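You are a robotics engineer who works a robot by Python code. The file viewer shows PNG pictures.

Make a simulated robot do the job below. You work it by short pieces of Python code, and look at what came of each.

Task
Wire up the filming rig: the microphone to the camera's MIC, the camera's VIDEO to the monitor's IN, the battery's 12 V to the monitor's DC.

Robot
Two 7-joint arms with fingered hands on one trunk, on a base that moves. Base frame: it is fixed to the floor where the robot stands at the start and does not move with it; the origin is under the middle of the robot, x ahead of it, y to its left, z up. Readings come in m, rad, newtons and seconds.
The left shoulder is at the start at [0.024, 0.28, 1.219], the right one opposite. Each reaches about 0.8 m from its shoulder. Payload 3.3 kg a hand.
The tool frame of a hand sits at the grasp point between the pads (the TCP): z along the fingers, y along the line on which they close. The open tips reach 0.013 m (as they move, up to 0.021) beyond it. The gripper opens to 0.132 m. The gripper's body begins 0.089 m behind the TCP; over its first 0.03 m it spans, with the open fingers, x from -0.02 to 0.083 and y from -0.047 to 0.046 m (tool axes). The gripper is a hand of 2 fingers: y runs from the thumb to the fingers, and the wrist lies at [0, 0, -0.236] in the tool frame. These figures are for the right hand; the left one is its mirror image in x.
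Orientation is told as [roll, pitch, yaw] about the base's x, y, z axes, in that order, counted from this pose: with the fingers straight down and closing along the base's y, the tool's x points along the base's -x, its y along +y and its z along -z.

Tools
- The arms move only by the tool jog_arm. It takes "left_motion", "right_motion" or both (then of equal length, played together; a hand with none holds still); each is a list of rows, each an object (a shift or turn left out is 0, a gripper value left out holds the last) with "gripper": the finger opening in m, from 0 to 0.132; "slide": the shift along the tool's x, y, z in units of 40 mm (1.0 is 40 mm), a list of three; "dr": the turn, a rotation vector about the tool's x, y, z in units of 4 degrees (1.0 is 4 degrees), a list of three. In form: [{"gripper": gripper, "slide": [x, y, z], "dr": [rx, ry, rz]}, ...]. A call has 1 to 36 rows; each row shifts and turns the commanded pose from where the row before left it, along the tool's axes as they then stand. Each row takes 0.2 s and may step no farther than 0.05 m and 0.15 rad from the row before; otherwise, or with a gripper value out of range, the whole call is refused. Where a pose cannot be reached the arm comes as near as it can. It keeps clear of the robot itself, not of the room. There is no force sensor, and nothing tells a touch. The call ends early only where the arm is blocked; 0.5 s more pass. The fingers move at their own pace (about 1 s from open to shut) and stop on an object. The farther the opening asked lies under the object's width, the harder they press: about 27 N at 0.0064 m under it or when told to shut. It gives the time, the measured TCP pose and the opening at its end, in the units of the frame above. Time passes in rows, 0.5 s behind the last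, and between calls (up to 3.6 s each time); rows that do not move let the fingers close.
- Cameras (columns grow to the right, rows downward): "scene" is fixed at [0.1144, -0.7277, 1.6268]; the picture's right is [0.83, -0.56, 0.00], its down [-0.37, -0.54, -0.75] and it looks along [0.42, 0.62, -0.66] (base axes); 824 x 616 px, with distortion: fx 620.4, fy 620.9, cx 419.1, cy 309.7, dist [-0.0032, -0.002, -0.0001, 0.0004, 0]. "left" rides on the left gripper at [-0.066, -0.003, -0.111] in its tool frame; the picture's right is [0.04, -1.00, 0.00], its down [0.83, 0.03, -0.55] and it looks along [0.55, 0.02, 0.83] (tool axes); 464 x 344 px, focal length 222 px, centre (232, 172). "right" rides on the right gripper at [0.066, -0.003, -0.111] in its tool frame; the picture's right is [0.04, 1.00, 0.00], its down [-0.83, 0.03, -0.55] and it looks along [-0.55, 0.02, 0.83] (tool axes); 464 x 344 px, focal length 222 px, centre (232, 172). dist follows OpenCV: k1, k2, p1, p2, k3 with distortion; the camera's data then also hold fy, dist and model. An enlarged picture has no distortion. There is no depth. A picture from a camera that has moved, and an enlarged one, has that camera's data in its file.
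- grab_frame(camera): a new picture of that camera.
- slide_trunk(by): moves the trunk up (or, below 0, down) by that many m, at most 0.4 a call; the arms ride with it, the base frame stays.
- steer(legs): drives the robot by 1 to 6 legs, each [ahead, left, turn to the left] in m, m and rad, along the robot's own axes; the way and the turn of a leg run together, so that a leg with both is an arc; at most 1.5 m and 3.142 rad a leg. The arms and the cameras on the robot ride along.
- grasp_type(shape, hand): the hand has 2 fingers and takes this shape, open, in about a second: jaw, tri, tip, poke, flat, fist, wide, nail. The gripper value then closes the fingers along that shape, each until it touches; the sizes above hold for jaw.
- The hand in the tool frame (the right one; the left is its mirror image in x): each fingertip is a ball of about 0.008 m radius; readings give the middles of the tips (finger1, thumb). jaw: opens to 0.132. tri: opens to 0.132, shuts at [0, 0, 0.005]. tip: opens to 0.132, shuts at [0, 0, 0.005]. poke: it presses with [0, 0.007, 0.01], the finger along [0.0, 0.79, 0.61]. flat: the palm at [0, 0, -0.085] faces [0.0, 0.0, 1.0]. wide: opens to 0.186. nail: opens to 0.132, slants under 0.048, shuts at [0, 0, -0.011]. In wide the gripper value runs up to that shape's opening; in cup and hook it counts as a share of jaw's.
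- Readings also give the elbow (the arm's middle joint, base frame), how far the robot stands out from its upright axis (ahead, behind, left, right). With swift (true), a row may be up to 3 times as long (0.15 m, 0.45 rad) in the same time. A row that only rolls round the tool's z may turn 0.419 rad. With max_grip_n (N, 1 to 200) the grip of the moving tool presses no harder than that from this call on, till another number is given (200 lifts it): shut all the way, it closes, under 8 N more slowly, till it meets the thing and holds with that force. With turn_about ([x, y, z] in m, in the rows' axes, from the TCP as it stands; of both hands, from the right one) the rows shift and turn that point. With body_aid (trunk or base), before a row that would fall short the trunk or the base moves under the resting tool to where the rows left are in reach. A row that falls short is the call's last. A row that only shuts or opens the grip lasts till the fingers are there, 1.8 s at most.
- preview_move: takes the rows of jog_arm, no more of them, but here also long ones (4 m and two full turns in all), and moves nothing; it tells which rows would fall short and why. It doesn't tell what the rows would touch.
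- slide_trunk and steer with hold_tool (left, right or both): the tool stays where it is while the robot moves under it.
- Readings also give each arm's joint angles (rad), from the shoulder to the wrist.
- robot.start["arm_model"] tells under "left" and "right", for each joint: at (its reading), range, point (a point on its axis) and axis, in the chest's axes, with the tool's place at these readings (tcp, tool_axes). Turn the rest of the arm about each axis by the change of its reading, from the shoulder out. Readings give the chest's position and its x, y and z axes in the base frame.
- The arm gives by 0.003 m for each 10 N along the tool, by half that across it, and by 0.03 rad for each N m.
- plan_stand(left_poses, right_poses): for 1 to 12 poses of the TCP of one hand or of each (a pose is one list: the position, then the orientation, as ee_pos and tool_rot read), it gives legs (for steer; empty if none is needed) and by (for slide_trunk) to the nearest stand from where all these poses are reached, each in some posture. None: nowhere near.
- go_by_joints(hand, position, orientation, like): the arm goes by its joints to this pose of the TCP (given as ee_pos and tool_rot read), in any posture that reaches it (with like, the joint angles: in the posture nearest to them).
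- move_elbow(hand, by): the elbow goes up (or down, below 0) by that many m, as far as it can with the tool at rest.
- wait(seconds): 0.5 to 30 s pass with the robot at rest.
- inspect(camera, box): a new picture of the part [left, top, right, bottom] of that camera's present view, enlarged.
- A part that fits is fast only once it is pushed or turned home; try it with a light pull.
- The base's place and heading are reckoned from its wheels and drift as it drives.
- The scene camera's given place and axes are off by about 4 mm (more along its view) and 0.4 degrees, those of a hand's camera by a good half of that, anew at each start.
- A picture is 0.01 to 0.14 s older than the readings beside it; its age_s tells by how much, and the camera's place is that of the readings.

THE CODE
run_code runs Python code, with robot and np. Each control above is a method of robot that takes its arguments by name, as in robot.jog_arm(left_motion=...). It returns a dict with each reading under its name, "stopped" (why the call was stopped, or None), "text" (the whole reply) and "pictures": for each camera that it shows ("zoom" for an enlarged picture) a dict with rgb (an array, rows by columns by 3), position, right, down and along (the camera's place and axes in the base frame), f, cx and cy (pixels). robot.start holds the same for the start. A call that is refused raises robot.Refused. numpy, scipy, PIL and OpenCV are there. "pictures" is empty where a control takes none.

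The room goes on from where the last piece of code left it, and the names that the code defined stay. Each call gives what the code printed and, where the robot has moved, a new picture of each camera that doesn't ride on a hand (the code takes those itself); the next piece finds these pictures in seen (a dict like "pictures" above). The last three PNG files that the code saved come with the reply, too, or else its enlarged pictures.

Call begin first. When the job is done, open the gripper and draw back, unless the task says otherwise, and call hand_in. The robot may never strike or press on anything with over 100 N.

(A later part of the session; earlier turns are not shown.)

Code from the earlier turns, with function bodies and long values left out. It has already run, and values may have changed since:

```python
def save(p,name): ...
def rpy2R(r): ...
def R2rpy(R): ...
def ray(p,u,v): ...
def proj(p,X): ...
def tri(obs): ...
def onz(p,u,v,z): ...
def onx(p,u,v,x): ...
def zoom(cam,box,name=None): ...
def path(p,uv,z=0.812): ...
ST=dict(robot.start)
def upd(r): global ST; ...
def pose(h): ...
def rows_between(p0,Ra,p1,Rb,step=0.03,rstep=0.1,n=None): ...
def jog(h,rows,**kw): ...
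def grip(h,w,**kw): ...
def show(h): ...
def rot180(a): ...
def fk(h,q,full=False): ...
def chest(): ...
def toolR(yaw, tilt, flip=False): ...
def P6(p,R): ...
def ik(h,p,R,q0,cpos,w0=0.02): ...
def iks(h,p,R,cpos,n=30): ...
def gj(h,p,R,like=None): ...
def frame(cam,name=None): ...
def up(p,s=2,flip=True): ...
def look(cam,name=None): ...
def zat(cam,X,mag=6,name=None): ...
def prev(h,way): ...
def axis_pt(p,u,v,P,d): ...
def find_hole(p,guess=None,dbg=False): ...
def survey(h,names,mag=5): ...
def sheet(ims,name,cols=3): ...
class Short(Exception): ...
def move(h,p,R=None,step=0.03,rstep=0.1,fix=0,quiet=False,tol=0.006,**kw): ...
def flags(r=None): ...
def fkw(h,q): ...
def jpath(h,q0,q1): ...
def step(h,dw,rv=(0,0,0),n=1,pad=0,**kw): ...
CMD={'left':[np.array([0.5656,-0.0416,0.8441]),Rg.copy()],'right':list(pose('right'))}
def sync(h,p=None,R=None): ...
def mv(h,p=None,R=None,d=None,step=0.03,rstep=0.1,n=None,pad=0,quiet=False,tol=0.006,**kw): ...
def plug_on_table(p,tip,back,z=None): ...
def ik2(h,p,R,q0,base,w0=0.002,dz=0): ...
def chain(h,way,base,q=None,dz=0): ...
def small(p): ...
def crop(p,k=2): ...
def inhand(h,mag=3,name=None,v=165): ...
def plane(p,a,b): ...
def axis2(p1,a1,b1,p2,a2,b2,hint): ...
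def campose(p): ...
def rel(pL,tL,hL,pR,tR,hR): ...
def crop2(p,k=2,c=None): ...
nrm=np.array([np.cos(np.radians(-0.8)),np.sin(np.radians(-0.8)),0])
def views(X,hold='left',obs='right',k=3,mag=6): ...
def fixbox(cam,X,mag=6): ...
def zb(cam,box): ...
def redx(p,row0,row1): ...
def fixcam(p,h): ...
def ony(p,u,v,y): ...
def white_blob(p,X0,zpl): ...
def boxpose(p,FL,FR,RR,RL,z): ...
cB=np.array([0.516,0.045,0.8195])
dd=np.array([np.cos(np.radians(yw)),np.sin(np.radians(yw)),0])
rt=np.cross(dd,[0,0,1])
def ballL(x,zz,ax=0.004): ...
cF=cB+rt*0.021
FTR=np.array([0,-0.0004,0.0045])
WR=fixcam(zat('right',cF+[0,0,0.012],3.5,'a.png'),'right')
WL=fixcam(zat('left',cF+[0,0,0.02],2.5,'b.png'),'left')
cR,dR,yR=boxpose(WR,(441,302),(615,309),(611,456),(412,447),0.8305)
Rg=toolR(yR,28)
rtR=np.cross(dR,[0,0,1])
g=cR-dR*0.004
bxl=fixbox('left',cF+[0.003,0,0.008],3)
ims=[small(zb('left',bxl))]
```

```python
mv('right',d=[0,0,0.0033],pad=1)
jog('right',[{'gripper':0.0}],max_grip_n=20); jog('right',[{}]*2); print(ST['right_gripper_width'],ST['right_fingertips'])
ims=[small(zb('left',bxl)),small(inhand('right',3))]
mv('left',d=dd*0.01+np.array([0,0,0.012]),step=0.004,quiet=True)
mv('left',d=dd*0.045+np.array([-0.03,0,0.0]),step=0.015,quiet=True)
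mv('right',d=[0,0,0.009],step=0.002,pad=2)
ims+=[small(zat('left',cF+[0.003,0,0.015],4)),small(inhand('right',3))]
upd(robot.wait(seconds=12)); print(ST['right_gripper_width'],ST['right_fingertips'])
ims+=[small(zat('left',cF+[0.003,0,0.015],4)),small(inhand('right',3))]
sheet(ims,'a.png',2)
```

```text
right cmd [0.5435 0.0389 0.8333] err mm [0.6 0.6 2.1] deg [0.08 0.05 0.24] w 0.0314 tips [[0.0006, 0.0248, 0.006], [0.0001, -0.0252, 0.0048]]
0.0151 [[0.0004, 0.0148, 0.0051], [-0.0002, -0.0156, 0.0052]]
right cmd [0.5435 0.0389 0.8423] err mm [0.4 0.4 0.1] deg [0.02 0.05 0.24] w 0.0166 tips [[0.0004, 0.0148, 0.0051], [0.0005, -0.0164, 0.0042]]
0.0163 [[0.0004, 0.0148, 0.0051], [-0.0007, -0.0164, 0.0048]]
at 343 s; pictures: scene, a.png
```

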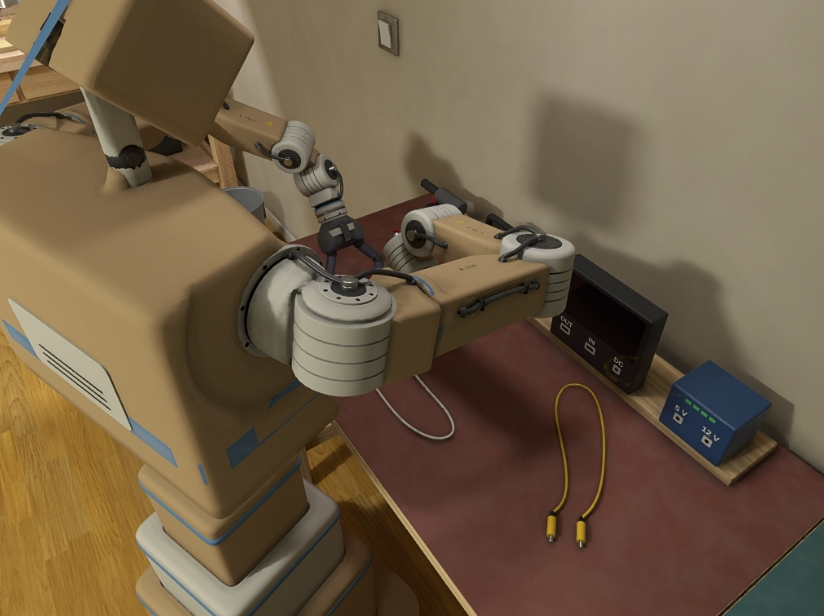

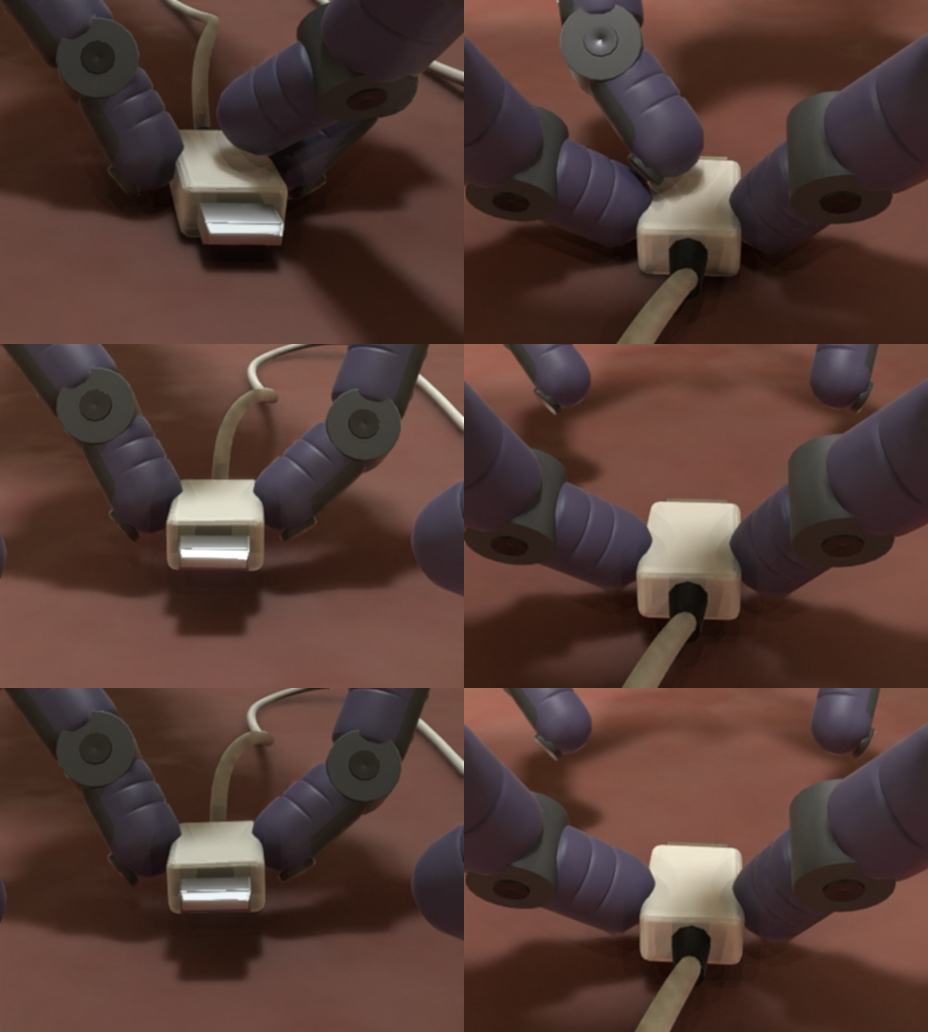

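```python
Ri=toolR(-0.8,28)
prev('right',[([0.5435,0.039,0.88],Rg),([0.62,-0.12,0.885],toolR(45,28)),([0.70,-0.268,0.882],Ri),([0.765,-0.268,0.882],Ri)])
mv('left',d=[0,0.03,0.04],quiet=True)
mv('right',d=[0,0,0.04],step=0.008,quiet=True)
mv('right',[0.61,-0.12,0.885],toolR(45,28),step=0.015,rstep=0.07,quiet=True)
mv('right',[0.705,-0.268,0.882],Ri,step=0.015,rstep=0.07,pad=1); show('right')
Ro=toolR(-65,50,True)
jog('left',[{'gripper':0.08}])
prev('left',[([0.63,-0.02,0.895],Ro)])
mv('left',[0.63,-0.02,0.895],Ro,pad=1); show('left')
F1=look('right','a.png'); F2=zat('left',[0.75,-0.268,0.878],5,'b.png')
```

```text
8 every row is in reach
right fingertips at the last pose, as now bent (base frame): [[0.767, -0.253, 0.879], [0.767, -0.285, 0.879]]
right cmd [ 0.705 -0.268  0.882] err mm [0.8 1.6 1.9] deg [-0.1  -0.25 -0.11] w 0.0163 tips [[0.0004, 0.0148, 0.0051], [0.0001, -0.0153, 0.0043]]
right [ 0.7058 -0.2664  0.8839] [ -0.1 -28.2  -0.9] w 0.0163 q [1.562, 0.888, -1.813, 2.016, -1.288, -0.623, 1.466]
3 every row is in reach
left fingertips at the last pose, as now bent (base frame): [[0.589, -0.043, 0.892], [0.676, -0.002, 0.893]]
left cmd [ 0.63  -0.02   0.895] err mm [ 1.4 -1.3 -0.3] deg [-0.06  0.22 -0.04] w 0.0787 tips [[0.0003, 0.0479, 0.0042], [0.0001, -0.0478, 0.0054]]
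left [ 0.6314 -0.0213  0.8947] [  0.3  50.  115.2] w 0.0787 q [1.395, 0.105, -1.82, 1.199, -0.431, 0.237, -0.319]
at 355 s; pictures: scene, a.png, b.png
```

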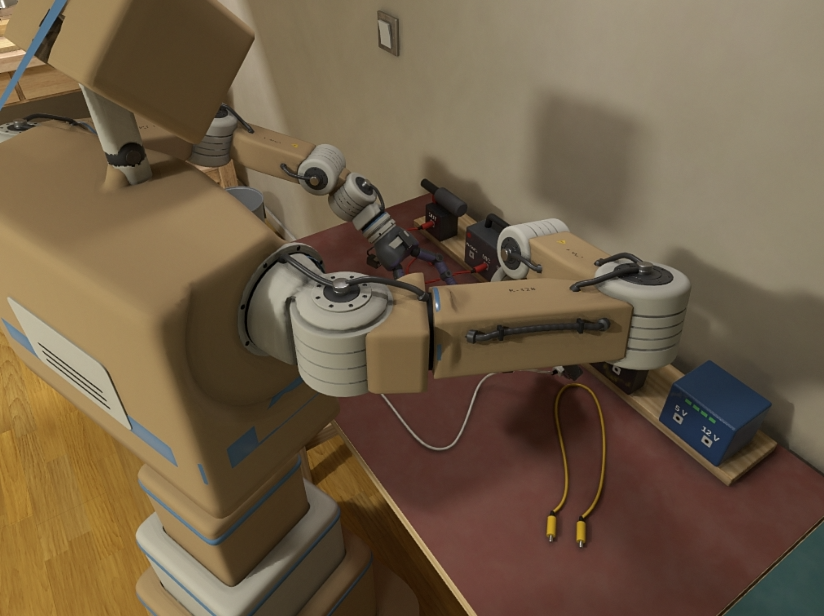

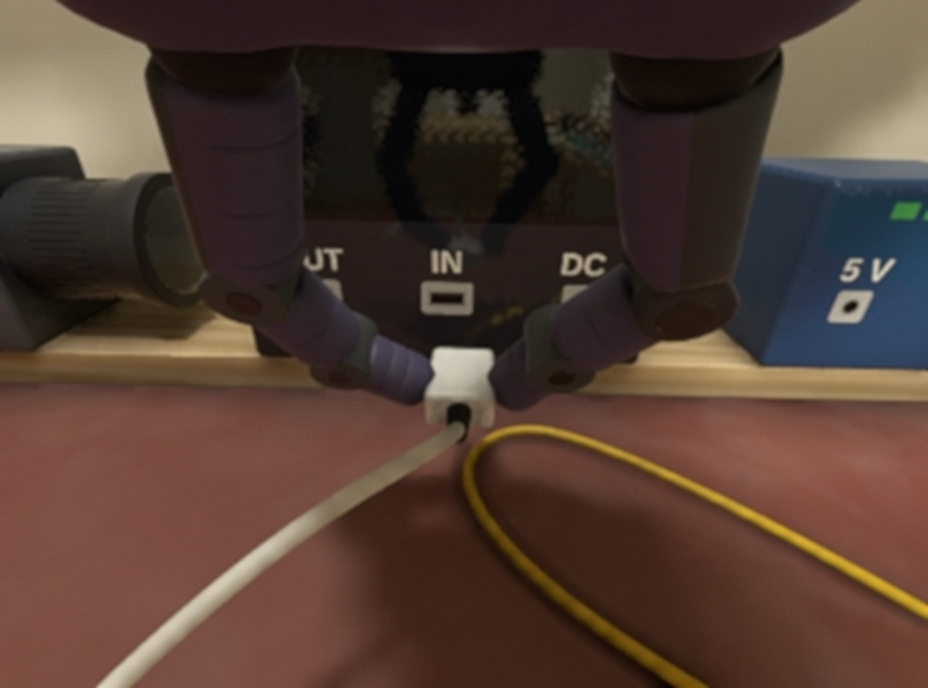

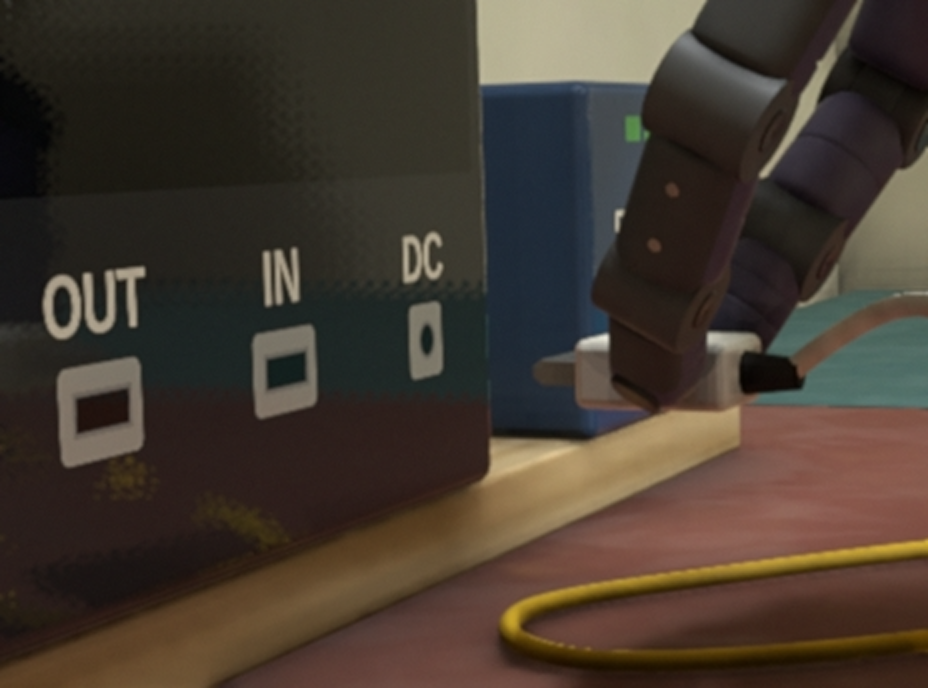

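```python
Hh,e=tri([(F1,447,299),(F2,286,370)]); print(Hh,e)
print('front top corner',tri([(F1,432,350),(F2,577,344)]))
mv('right',d=[0.028,0.003,0],step=0.007,pad=2)
F1=zat('right',Hh-[0.018,0,0],4.5,'a.png'); F2=crop2(zat('left',Hh-[0.025,0,0],6),1.5); save(F2,'b.png')
```

```text
[ 0.7816 -0.259   0.873 ] [0.000723950786804415, 0.0007239507868046024]
front top corner (array([ 0.7232, -0.2573,  0.8787]), [0.0006086854929801303, 0.0006086854929799437])
right cmd [ 0.733 -0.265  0.882] err mm [ 0.1 -0.1  1.1] deg [-0.05 -0.3   0.09] w 0.0163 tips [[0.0004, 0.0148, 0.0051], [0.0001, -0.0153, 0.0043]]
at 356 s; pictures: scene, a.png, b.png
```

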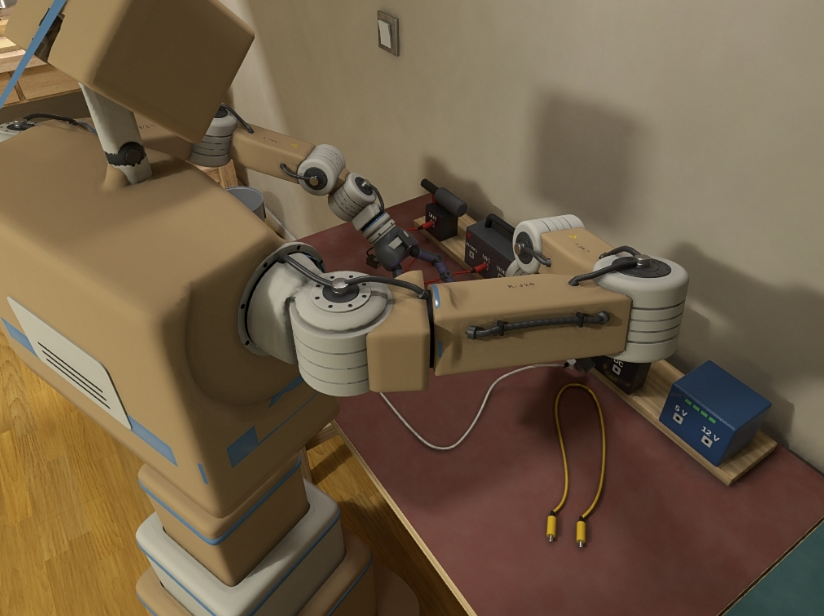

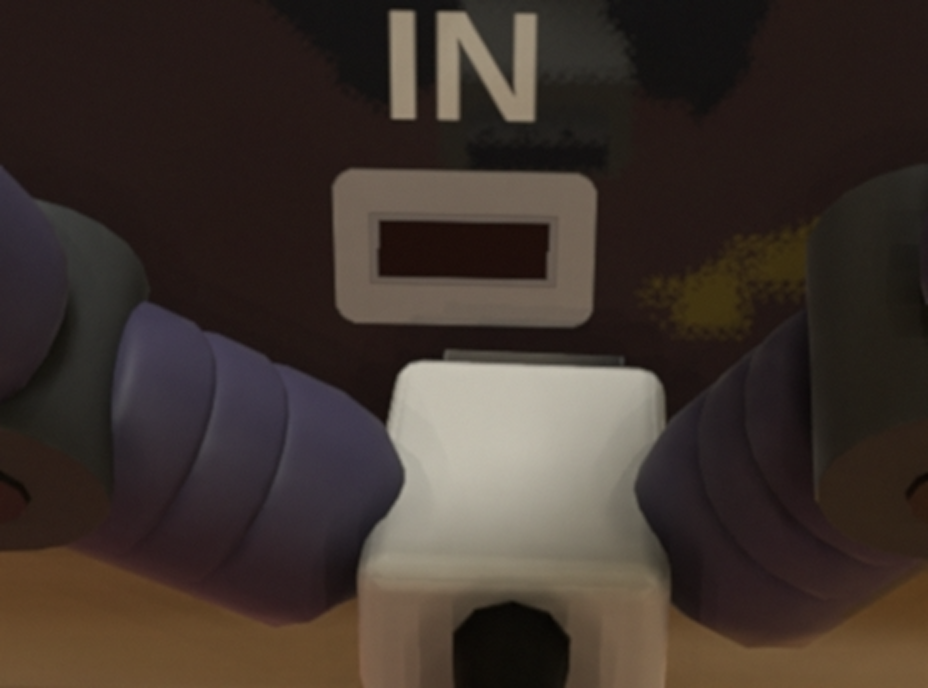

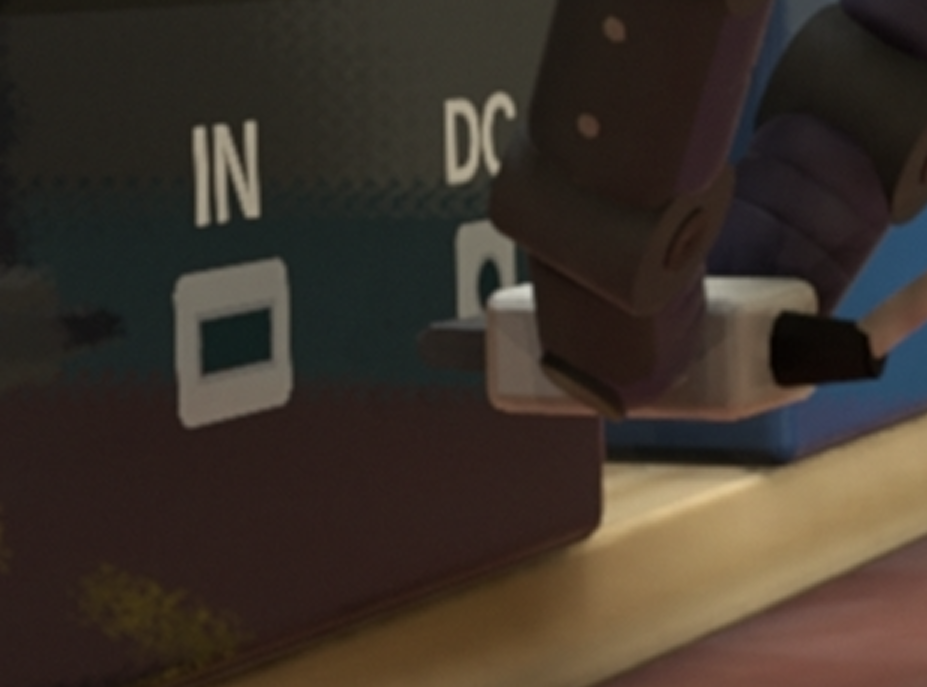

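```python
d=axis2(F1,(530,365),(514,584),F2,(495,413),(735,421),[1,0,0])
def roll_of(p,a,b,d):
    w=np.cross(plane(p,a,b),d); w/=np.linalg.norm(w); w*=np.sign(w[1]); return np.degrees(np.arcsin(w[2]))
print('roll plug',roll_of(F1,(415,361),(645,369),d),roll_of(F1,(445,350.5),(624,356.5),d),roll_of(F2,(735,421),(812,399),d))
print('roll socket',roll_of(F1,(345,168),(585,174),nrm),roll_of(F1,(355,323),(580,327),nrm),roll_of(F2,(183,428),(290,404),nrm))
# near (left) end of the blade tip against the near end of the slot
T,H2=rel(F1,(445,354),(378,249),F2,(419,346),(202,346))
print('slot w',onx(F1,378,249,H2[0])-onx(F1,549,252,H2[0]),'slot h',onx(F1,463,221,H2[0])-onx(F1,463,279,H2[0]),'blade w',onx(F1,445,354,T[0])-onx(F1,624,360,T[0]))
```

```text
axis yaw -0.7 pitch(up+) 0.4
roll plug 0.08098663089308883 0.006244770489187059 0.8571296760172354
roll socket -0.42923591526502014 -1.0225946881928523 0.720339342301988
tip [ 0.7613 -0.2577  0.873 ] hole [ 0.7817 -0.2505  0.873 ] hole-tip mm [20.41  7.21 -0.06] miss 0.38 0.86
slot w [ 0.      0.0151 -0.0002] slot h [0.     0.     0.0057] blade w [0.     0.0142 0.0001]
at 356 s; pictures: none, as the robot has not moved
```

```python
dv=H2-T; dv[1]-=0.00045
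mv('right',d=dv-nrm*0.0025,step=0.005,pad=2)
F1=zat('right',Hh-[0.006,0,0],6,'a.png'); F2=crop2(zat('left',Hh-[0.012,0,0],6),2); save(F2,'b.png')
```

```text
right cmd [ 0.7509 -0.2582  0.8819] err mm [-1.   0.5  1.4] deg [-0.05 -0.19  0.03] w 0.0163 tips [[0.0004, 0.0148, 0.0051], [0.0001, -0.0153, 0.0043]]
at 358 s; pictures: scene, a.png, b.png
```

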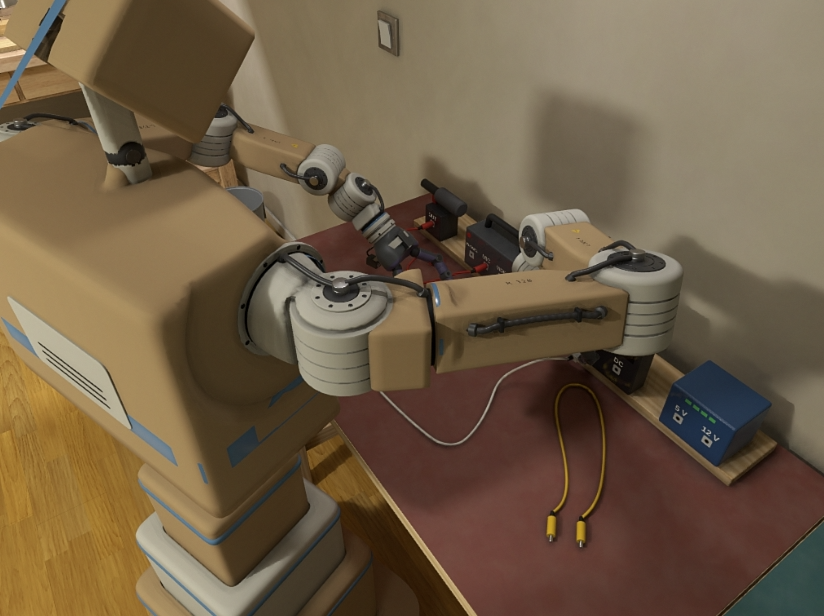

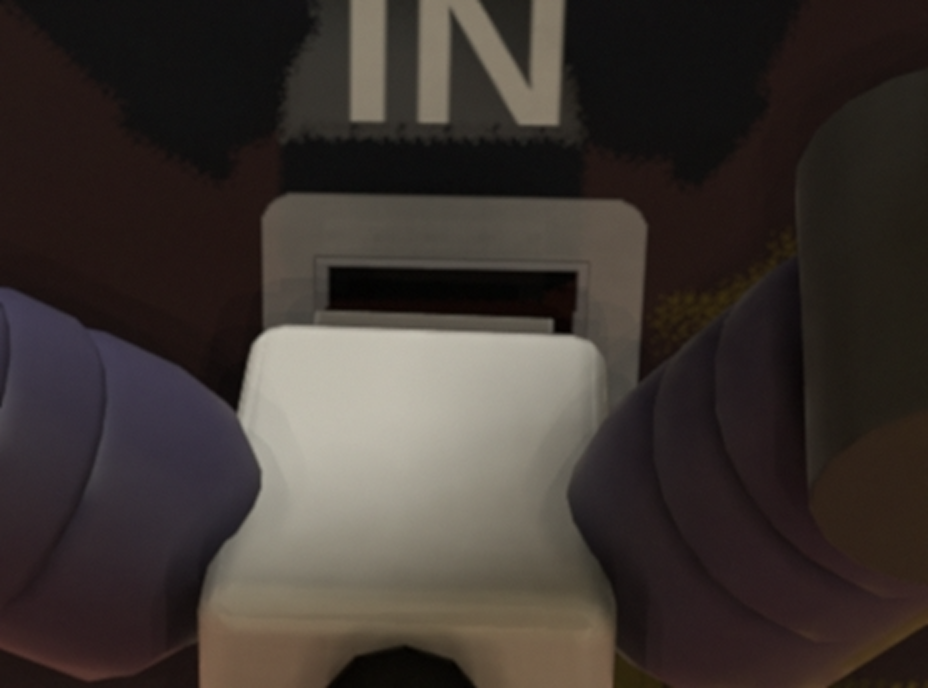

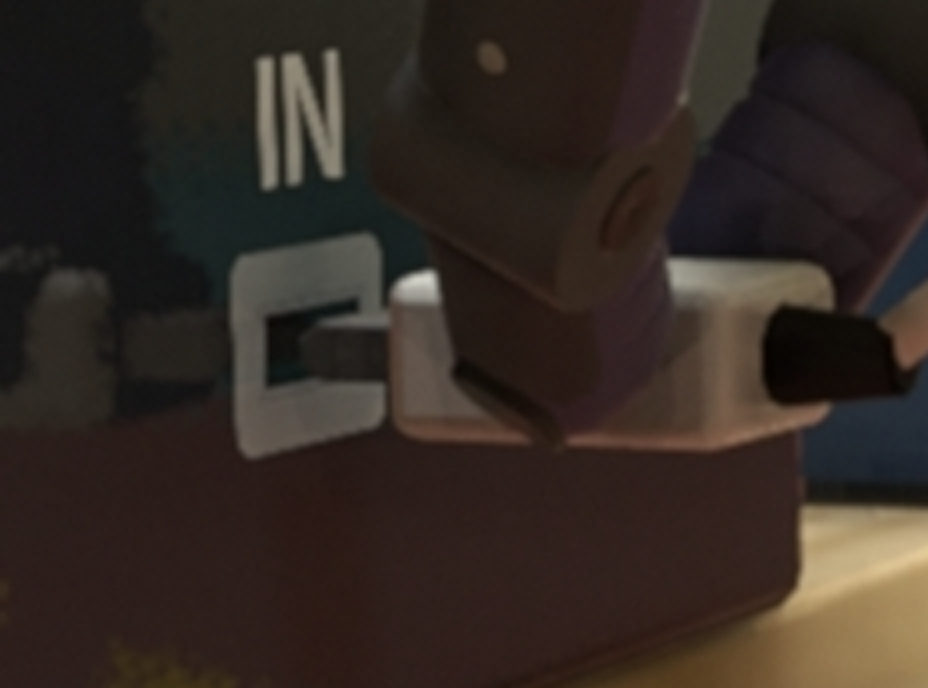

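```python
T,H2=rel(F1,(314,316),(329,307),F2,(300,354),(267,350))
dv=H2-T; dv[1]-=0.0003; lat=dv-nrm*(dv@nrm)
mv('right',d=lat,pad=1)
P_face=CMD['right'][0]+nrm*(dv@nrm)
bxl=fixbox('left',Hh-[0.012,0,0])
ims=[]
for s in [0.0,0.0025,0.0045]:
    mv('right',P_face+nrm*s,step=0.0015,pad=1)
    ims+=[small(inhand('right',5,v=162)),small(crop2(zb('left',bxl),2))]
sheet(ims,'a.png',2)
```

```text
tip [ 0.7787 -0.2501  0.873 ] hole [ 0.7816 -0.2507  0.8727] hole-tip mm [ 2.9  -0.65 -0.3 ] miss 0.25 1.38
right cmd [ 0.7509 -0.2591  0.8816] err mm [0.6 0.5 1.1] deg [-0.2  -0.13  0.  ] w 0.0163 tips [[0.0004, 0.0148, 0.0051], [0.0001, -0.0153, 0.0043]]
right cmd [ 0.7538 -0.2592  0.8816] err mm [-0.5 -0.   1.2] deg [-0.15 -0.19 -0.08] w 0.0163 tips [[0.0004, 0.0148, 0.0051], [0.0001, -0.0153, 0.0043]]
right cmd [ 0.7563 -0.2592  0.8816] err mm [0.3 0.2 1.6] deg [-0.1  -0.25  0.  ] w 0.0161 tips [[0.0004, 0.0148, 0.0051], [0.0002, -0.0158, 0.0046]]
right cmd [ 0.7583 -0.2592  0.8816] err mm [-0.1  1.6  1.9] deg [-0.1  -0.13  0.  ] w 0.0162 tips [[0.0004, 0.0148, 0.0051], [0.0001, -0.0153, 0.0039]]
at 361 s; pictures: scene, a.png
```

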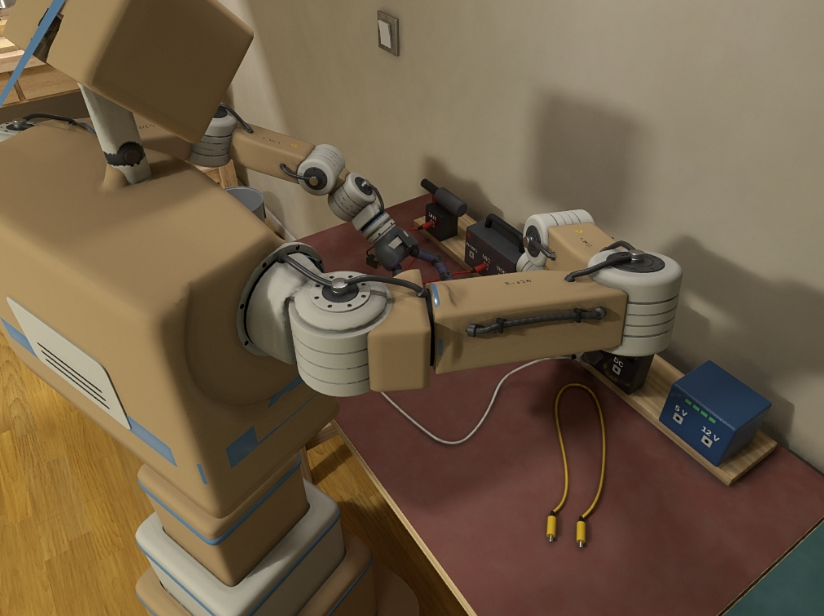

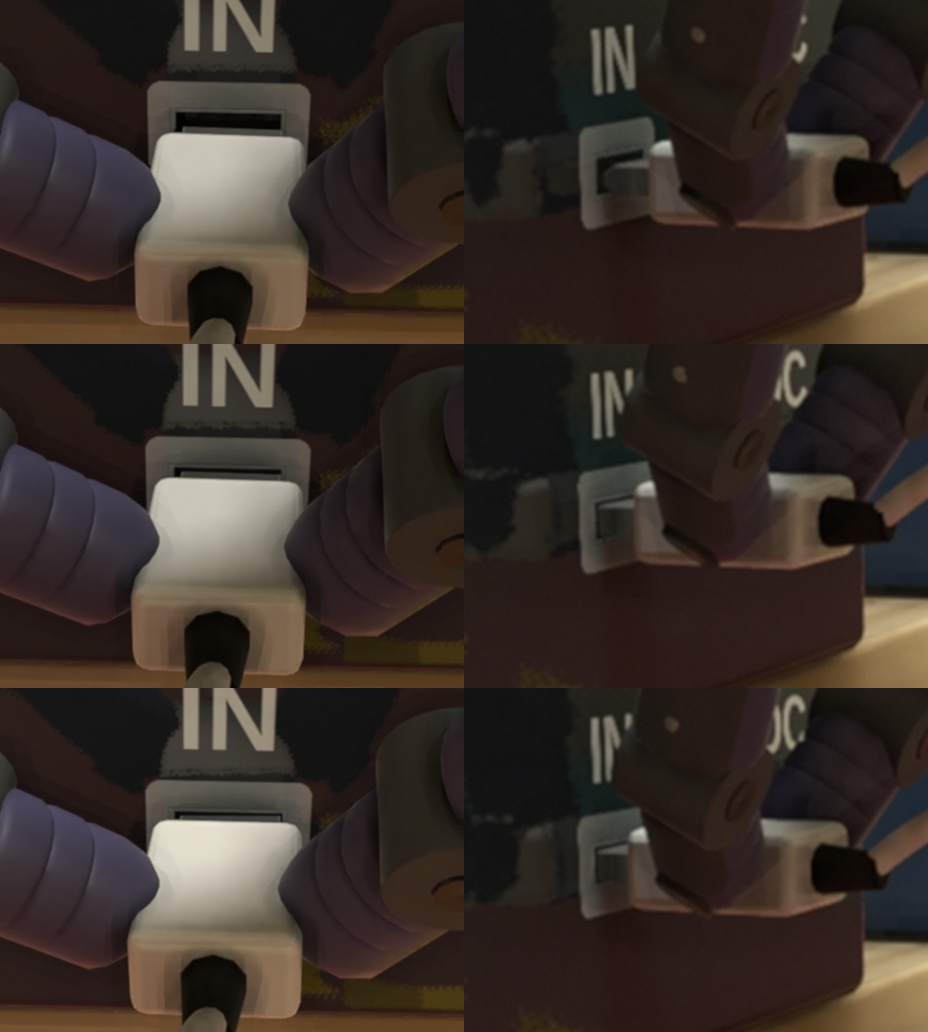

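```python
jog('right',[{'gripper':0.0},{}],max_grip_n=26)
ims=[]
for s in [0.007,0.009,0.011]:
    mv('right',P_face+nrm*s,step=0.001,pad=1,tol=0.008)
    ims+=[small(inhand('right',5,v=162)),small(crop2(zb('left',bxl),2))]
sheet(ims,'a.png',2)
```

```text
right cmd [ 0.7608 -0.2593  0.8816] err mm [-3.3  0.6  1.3] deg [-0.   -0.02 -0.  ] w 0.0167 tips [[0.0004, 0.0148, 0.0051], [-0.0001, -0.014, 0.0036]]
right cmd [ 0.7628 -0.2593  0.8816] err mm [-4.  2.  2.] deg [-0.15 -0.02  0.03] w 0.0167 tips [[0.0004, 0.0148, 0.0051], [-0.0001, -0.014, 0.0036]]
right cmd [ 0.7648 -0.2593  0.8816] err mm [-4.3  1.6  1.1] deg [-0.15 -0.02  0.03] w 0.0168 tips [[0.0004, 0.0148, 0.0051], [0.0004, -0.0143, 0.0023]]
at 364 s; pictures: scene, a.png
```

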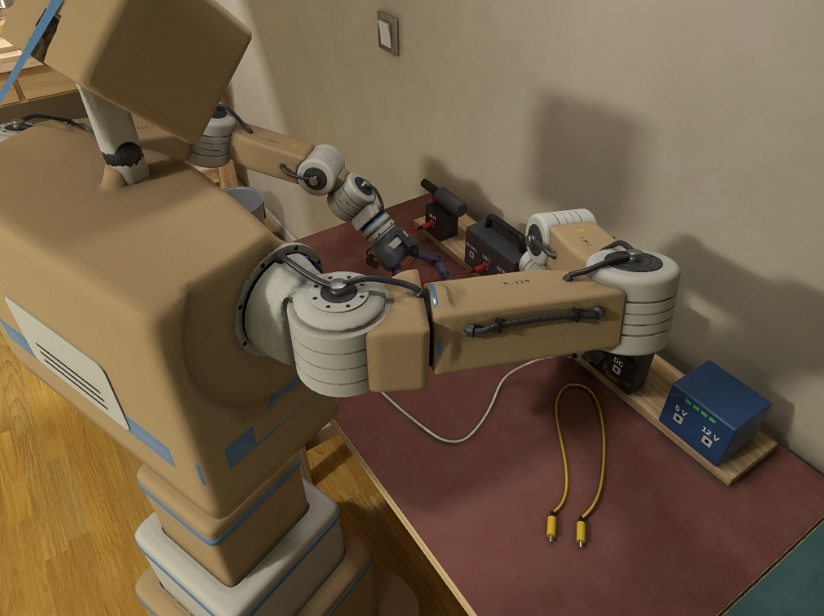

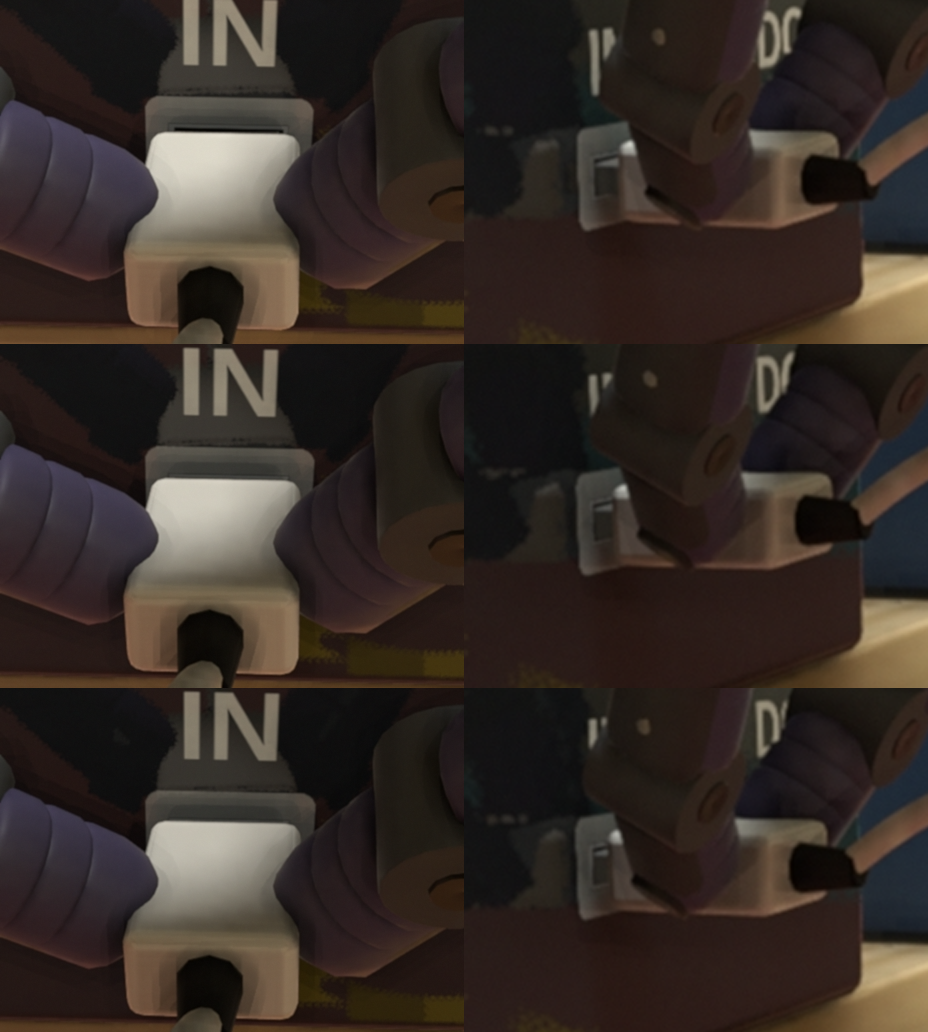

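```python
ims=[]
for s in [0.013,0.0145,0.016]:
    mv('right',P_face+nrm*s,step=0.001,pad=1,tol=0.009)
    ims+=[small(inhand('right',5,v=162)),small(crop2(zb('left',bxl),2))]
sheet(ims,'a.png',2)
```

```text
right cmd [ 0.7668 -0.2593  0.8816] err mm [-4.8  0.5  1.8] deg [-0.1   0.04  0.17] w 0.0168 tips [[0.0004, 0.0148, 0.0051], [0.0004, -0.0143, 0.0023]]
right cmd [ 0.7683 -0.2594  0.8816] err mm [-3.5  1.6  0.6] deg [-0.1   0.04  0.06] w 0.017 tips [[0.0004, 0.0148, 0.0051], [-0.0001, -0.0141, 0.0046]]
right cmd [ 0.7698 -0.2594  0.8816] err mm [-4.6  1.5  0.8] deg [-0.2   0.16  0.12] w 0.017 tips [[0.0, 0.0151, 0.0033], [-0.0001, -0.0141, 0.0046]]
at 367 s; pictures: scene, a.png
```

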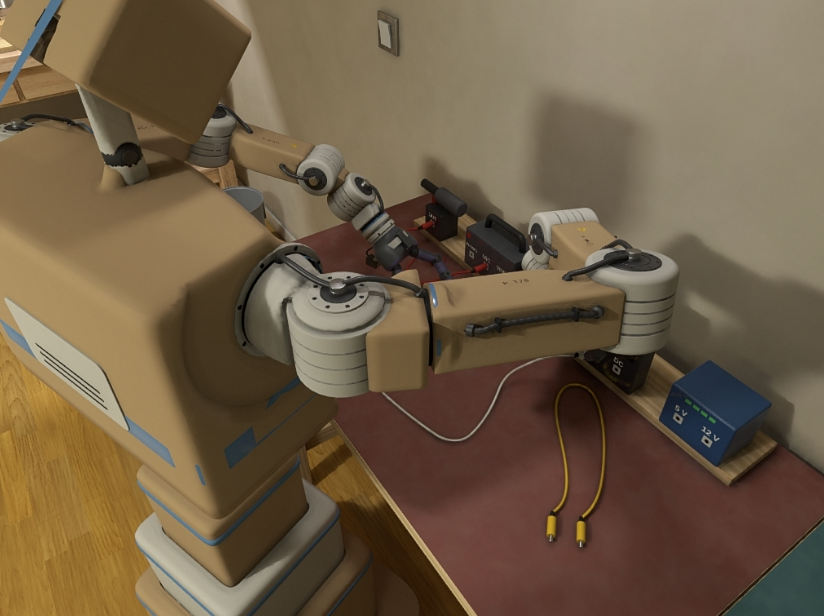

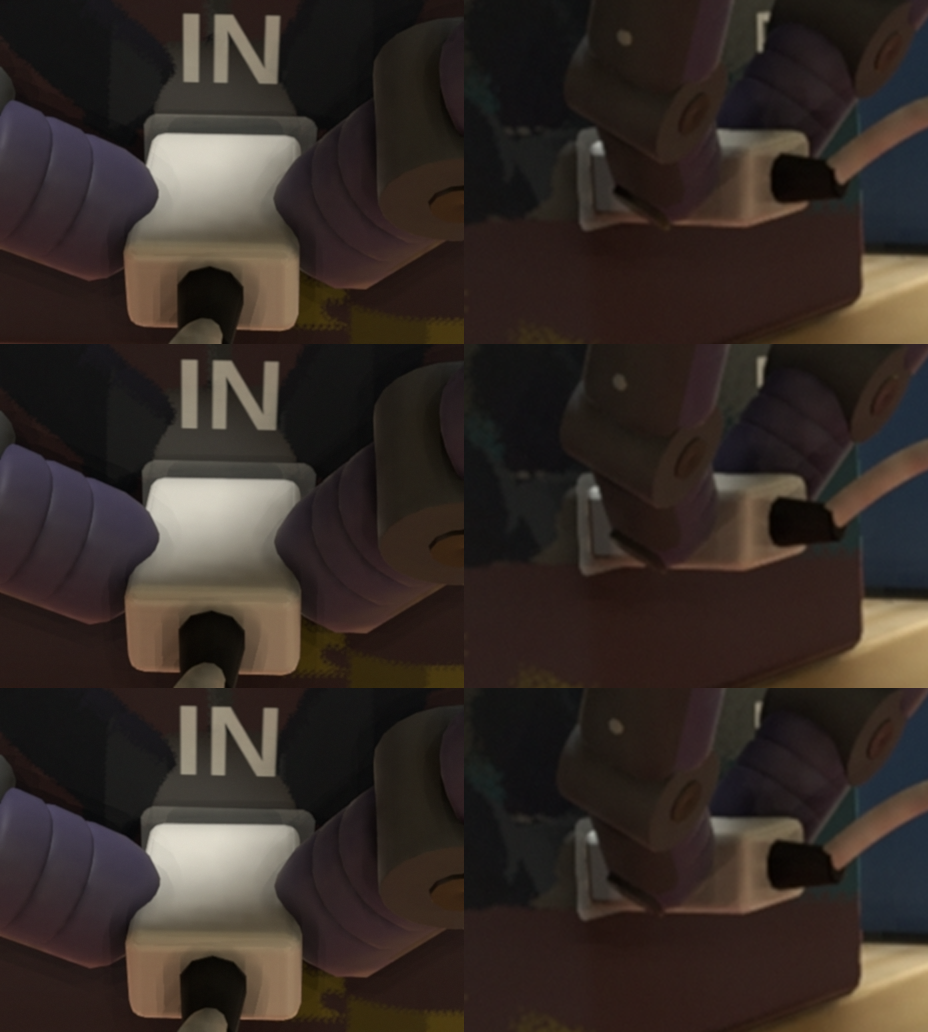

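```python
ims=[]
for s in [0.0172,0.012,0.009]:
    mv('right',P_face+nrm*s,step=0.0012,pad=1,tol=0.009)
    ims+=[small(inhand('right',5,v=162)),small(crop2(zb('left',bxl),2))]
sheet(ims,'a.png',2)
```

```text
right cmd [ 0.771  -0.2594  0.8816] err mm [-5.8  1.4  0.5] deg [-0.2   0.27  0.29] w 0.0171 tips [[0.0, 0.0151, 0.0033], [-0.0001, -0.0141, 0.0046]]
right cmd [ 0.7658 -0.2593  0.8816] err mm [-1.4 -0.5  0.1] deg [-0.2  -0.02  0.18] w 0.0171 tips [[0.0, 0.0151, 0.0033], [-0.0003, -0.015, 0.0044]]
right cmd [ 0.7628 -0.2593  0.8816] err mm [ 1.1 -0.3  0.3] deg [-0.15 -0.24  0.09] w 0.0167 tips [[0.0, 0.0151, 0.0033], [-0.0003, -0.015, 0.0044]]
at 369 s; pictures: scene, a.png
```

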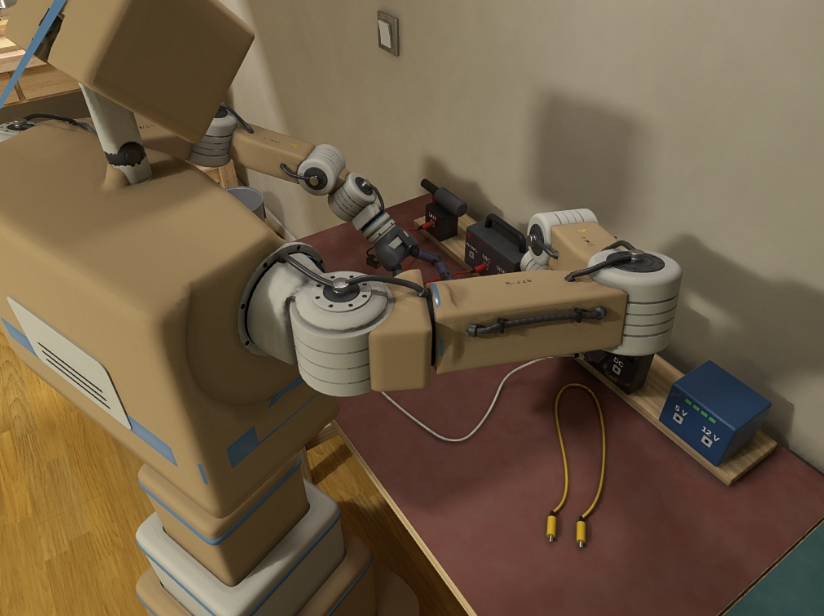

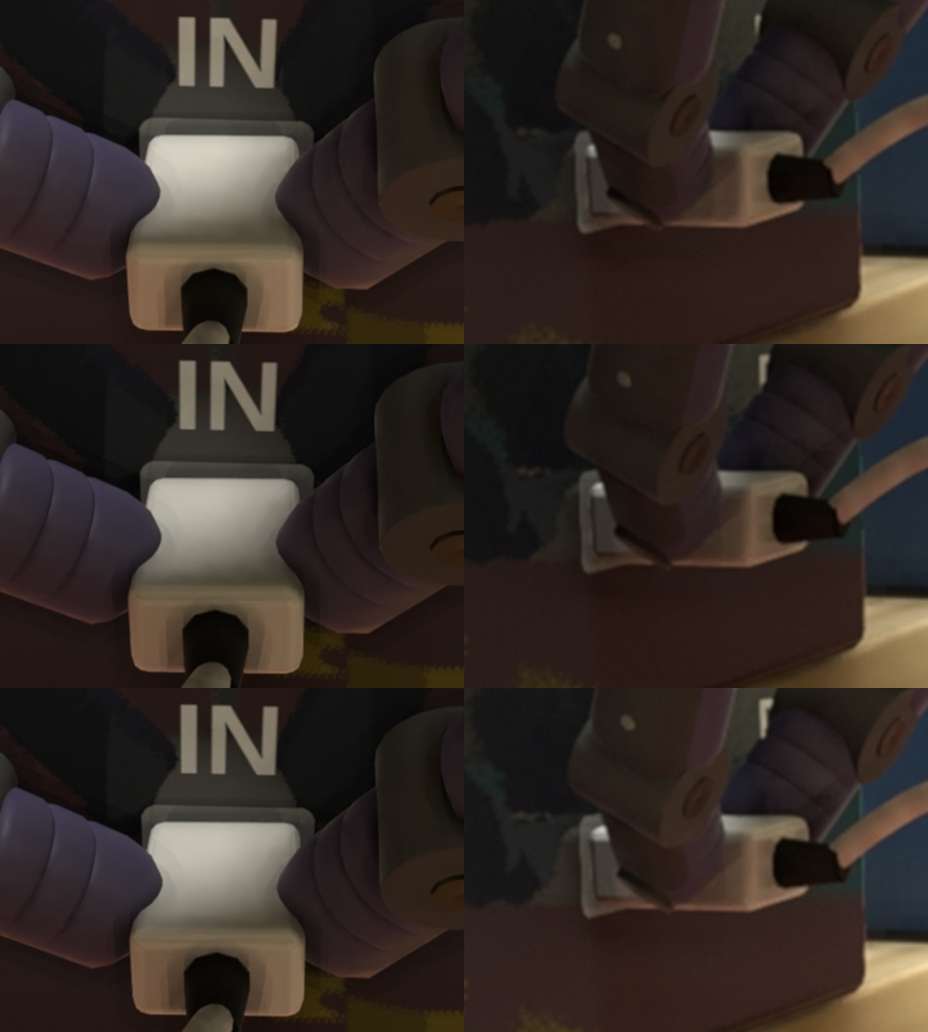

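```python
mv('right',P_face+nrm*0.0135,step=0.0015,pad=1,quiet=True)
mv('right',P_face+nrm*0.0112,step=0.0015,quiet=True)
jog('right',[{'gripper':0.034}]); jog('right',[{}]*2)
mv('right',d=[-0.015,0,0.025],step=0.008,quiet=True)
mv('right',d=[-0.04,0,0.03],step=0.02)
save(crop2(zb('left',bxl),1.5),'a.png')
mv('left',[0.50,0.12,0.92],toolR(-90,30,True),quiet=True)
look('left','b.png');
```

```text
right cmd [ 0.71   -0.2593  0.9366] err mm [-0.2  1.1  1.8] deg [-0.   -0.36  0.06] w 0.0357 tips [[0.0001, 0.0255, 0.0049], [-0.0005, -0.0258, 0.0042]]
at 377 s; pictures: scene, a.png, b.png
```

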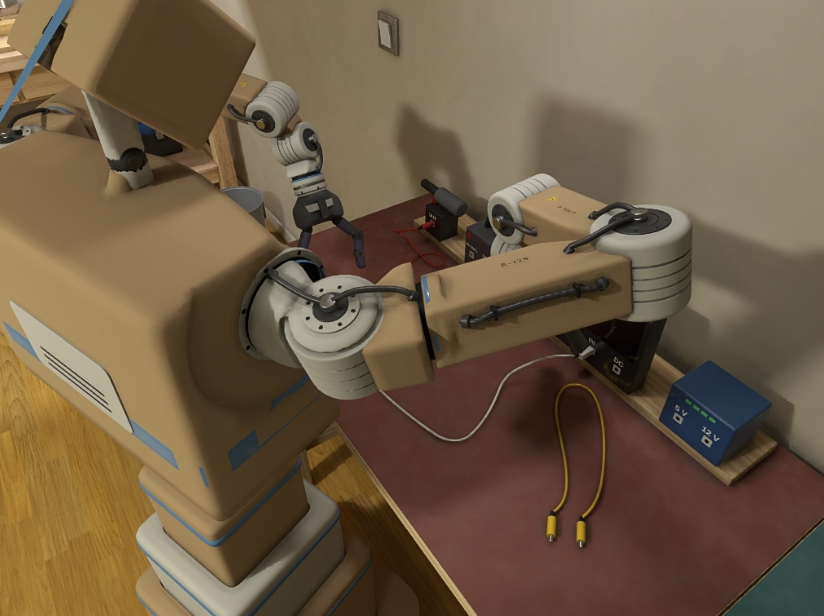

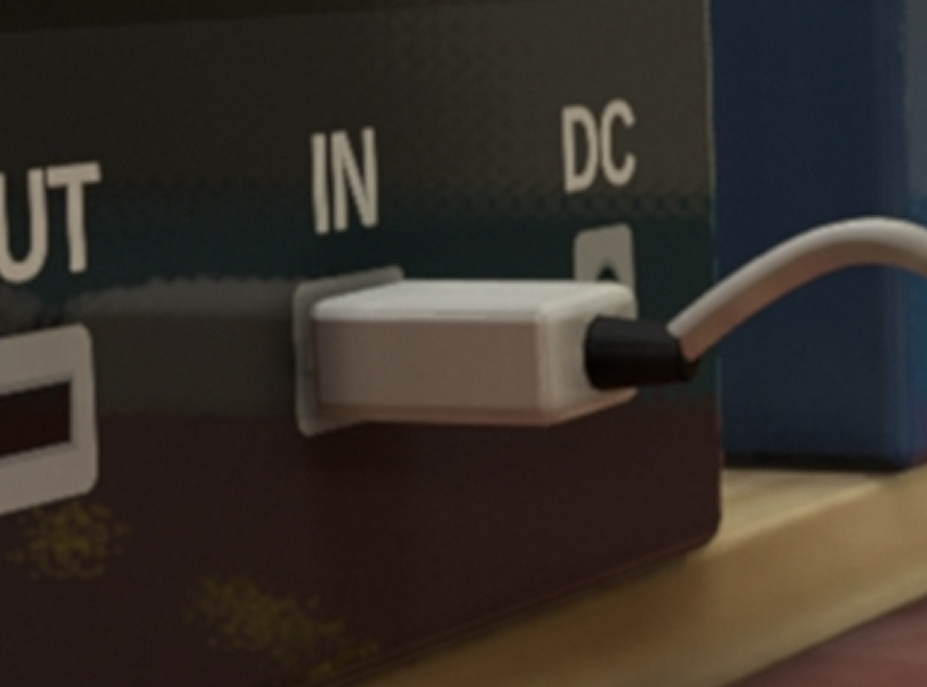

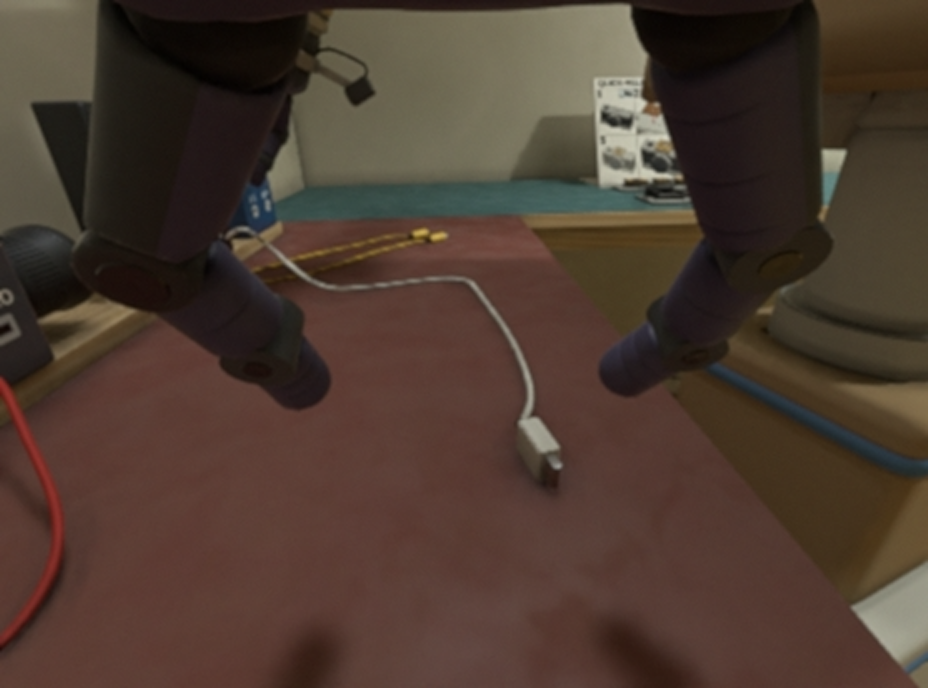

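```python
A1=fixcam(look('left'),'left'); cA=onz(A1,538,438,0.837); print(cA)
jog('left',[{'gripper':0.06}])
mv('left',[0.475,0.12,0.885],toolR(-88,38,True),pad=1,quiet=True); show('left')
prev('right',[([0.6,-0.15,0.94],toolR(50,28)),([0.47,-0.03,0.885],toolR(95,28)),([0.49,0.045,0.835],toolR(95,28))])
mv('right',[0.6,-0.15,0.94],toolR(50,28),quiet=True)
mv('right',[0.475,-0.03,0.885],toolR(95,28),pad=1); show('right')
WR=fixcam(zat('right',cA-[0,0,0.008],3.5,'a.png'),'right'); WL=fixcam(zat('left',cA-[0,0,0.008],3.5,'b.png'),'left')
```

```text
[0.4613 0.0517 0.837 ]
left [0.4744 0.121  0.8851] [-0.3 37.8 92. ] w 0.0596 q [1.613, 0.55, -1.984, 1.714, -0.653, 0.387, -0.648]
8 every row is in reach
right fingertips at the last pose, as now bent (base frame): [[0.465, 0.045, 0.833], [0.516, 0.049, 0.833]]
right cmd [ 0.475 -0.03   0.885] err mm [0.1 2.1 0.7] deg [ 0.03 -0.1  -0.23] w 0.0357 tips [[0.0001, 0.0255, 0.0049], [-0.0005, -0.0258, 0.0042]]
right [ 0.4751 -0.0279  0.8857] [ -0.1 -28.   94.8] w 0.0357 q [1.581, 0.456, -1.901, 2.206, -0.827, -0.382, 0.288]
at 384 s; pictures: scene, a.png, b.png
```

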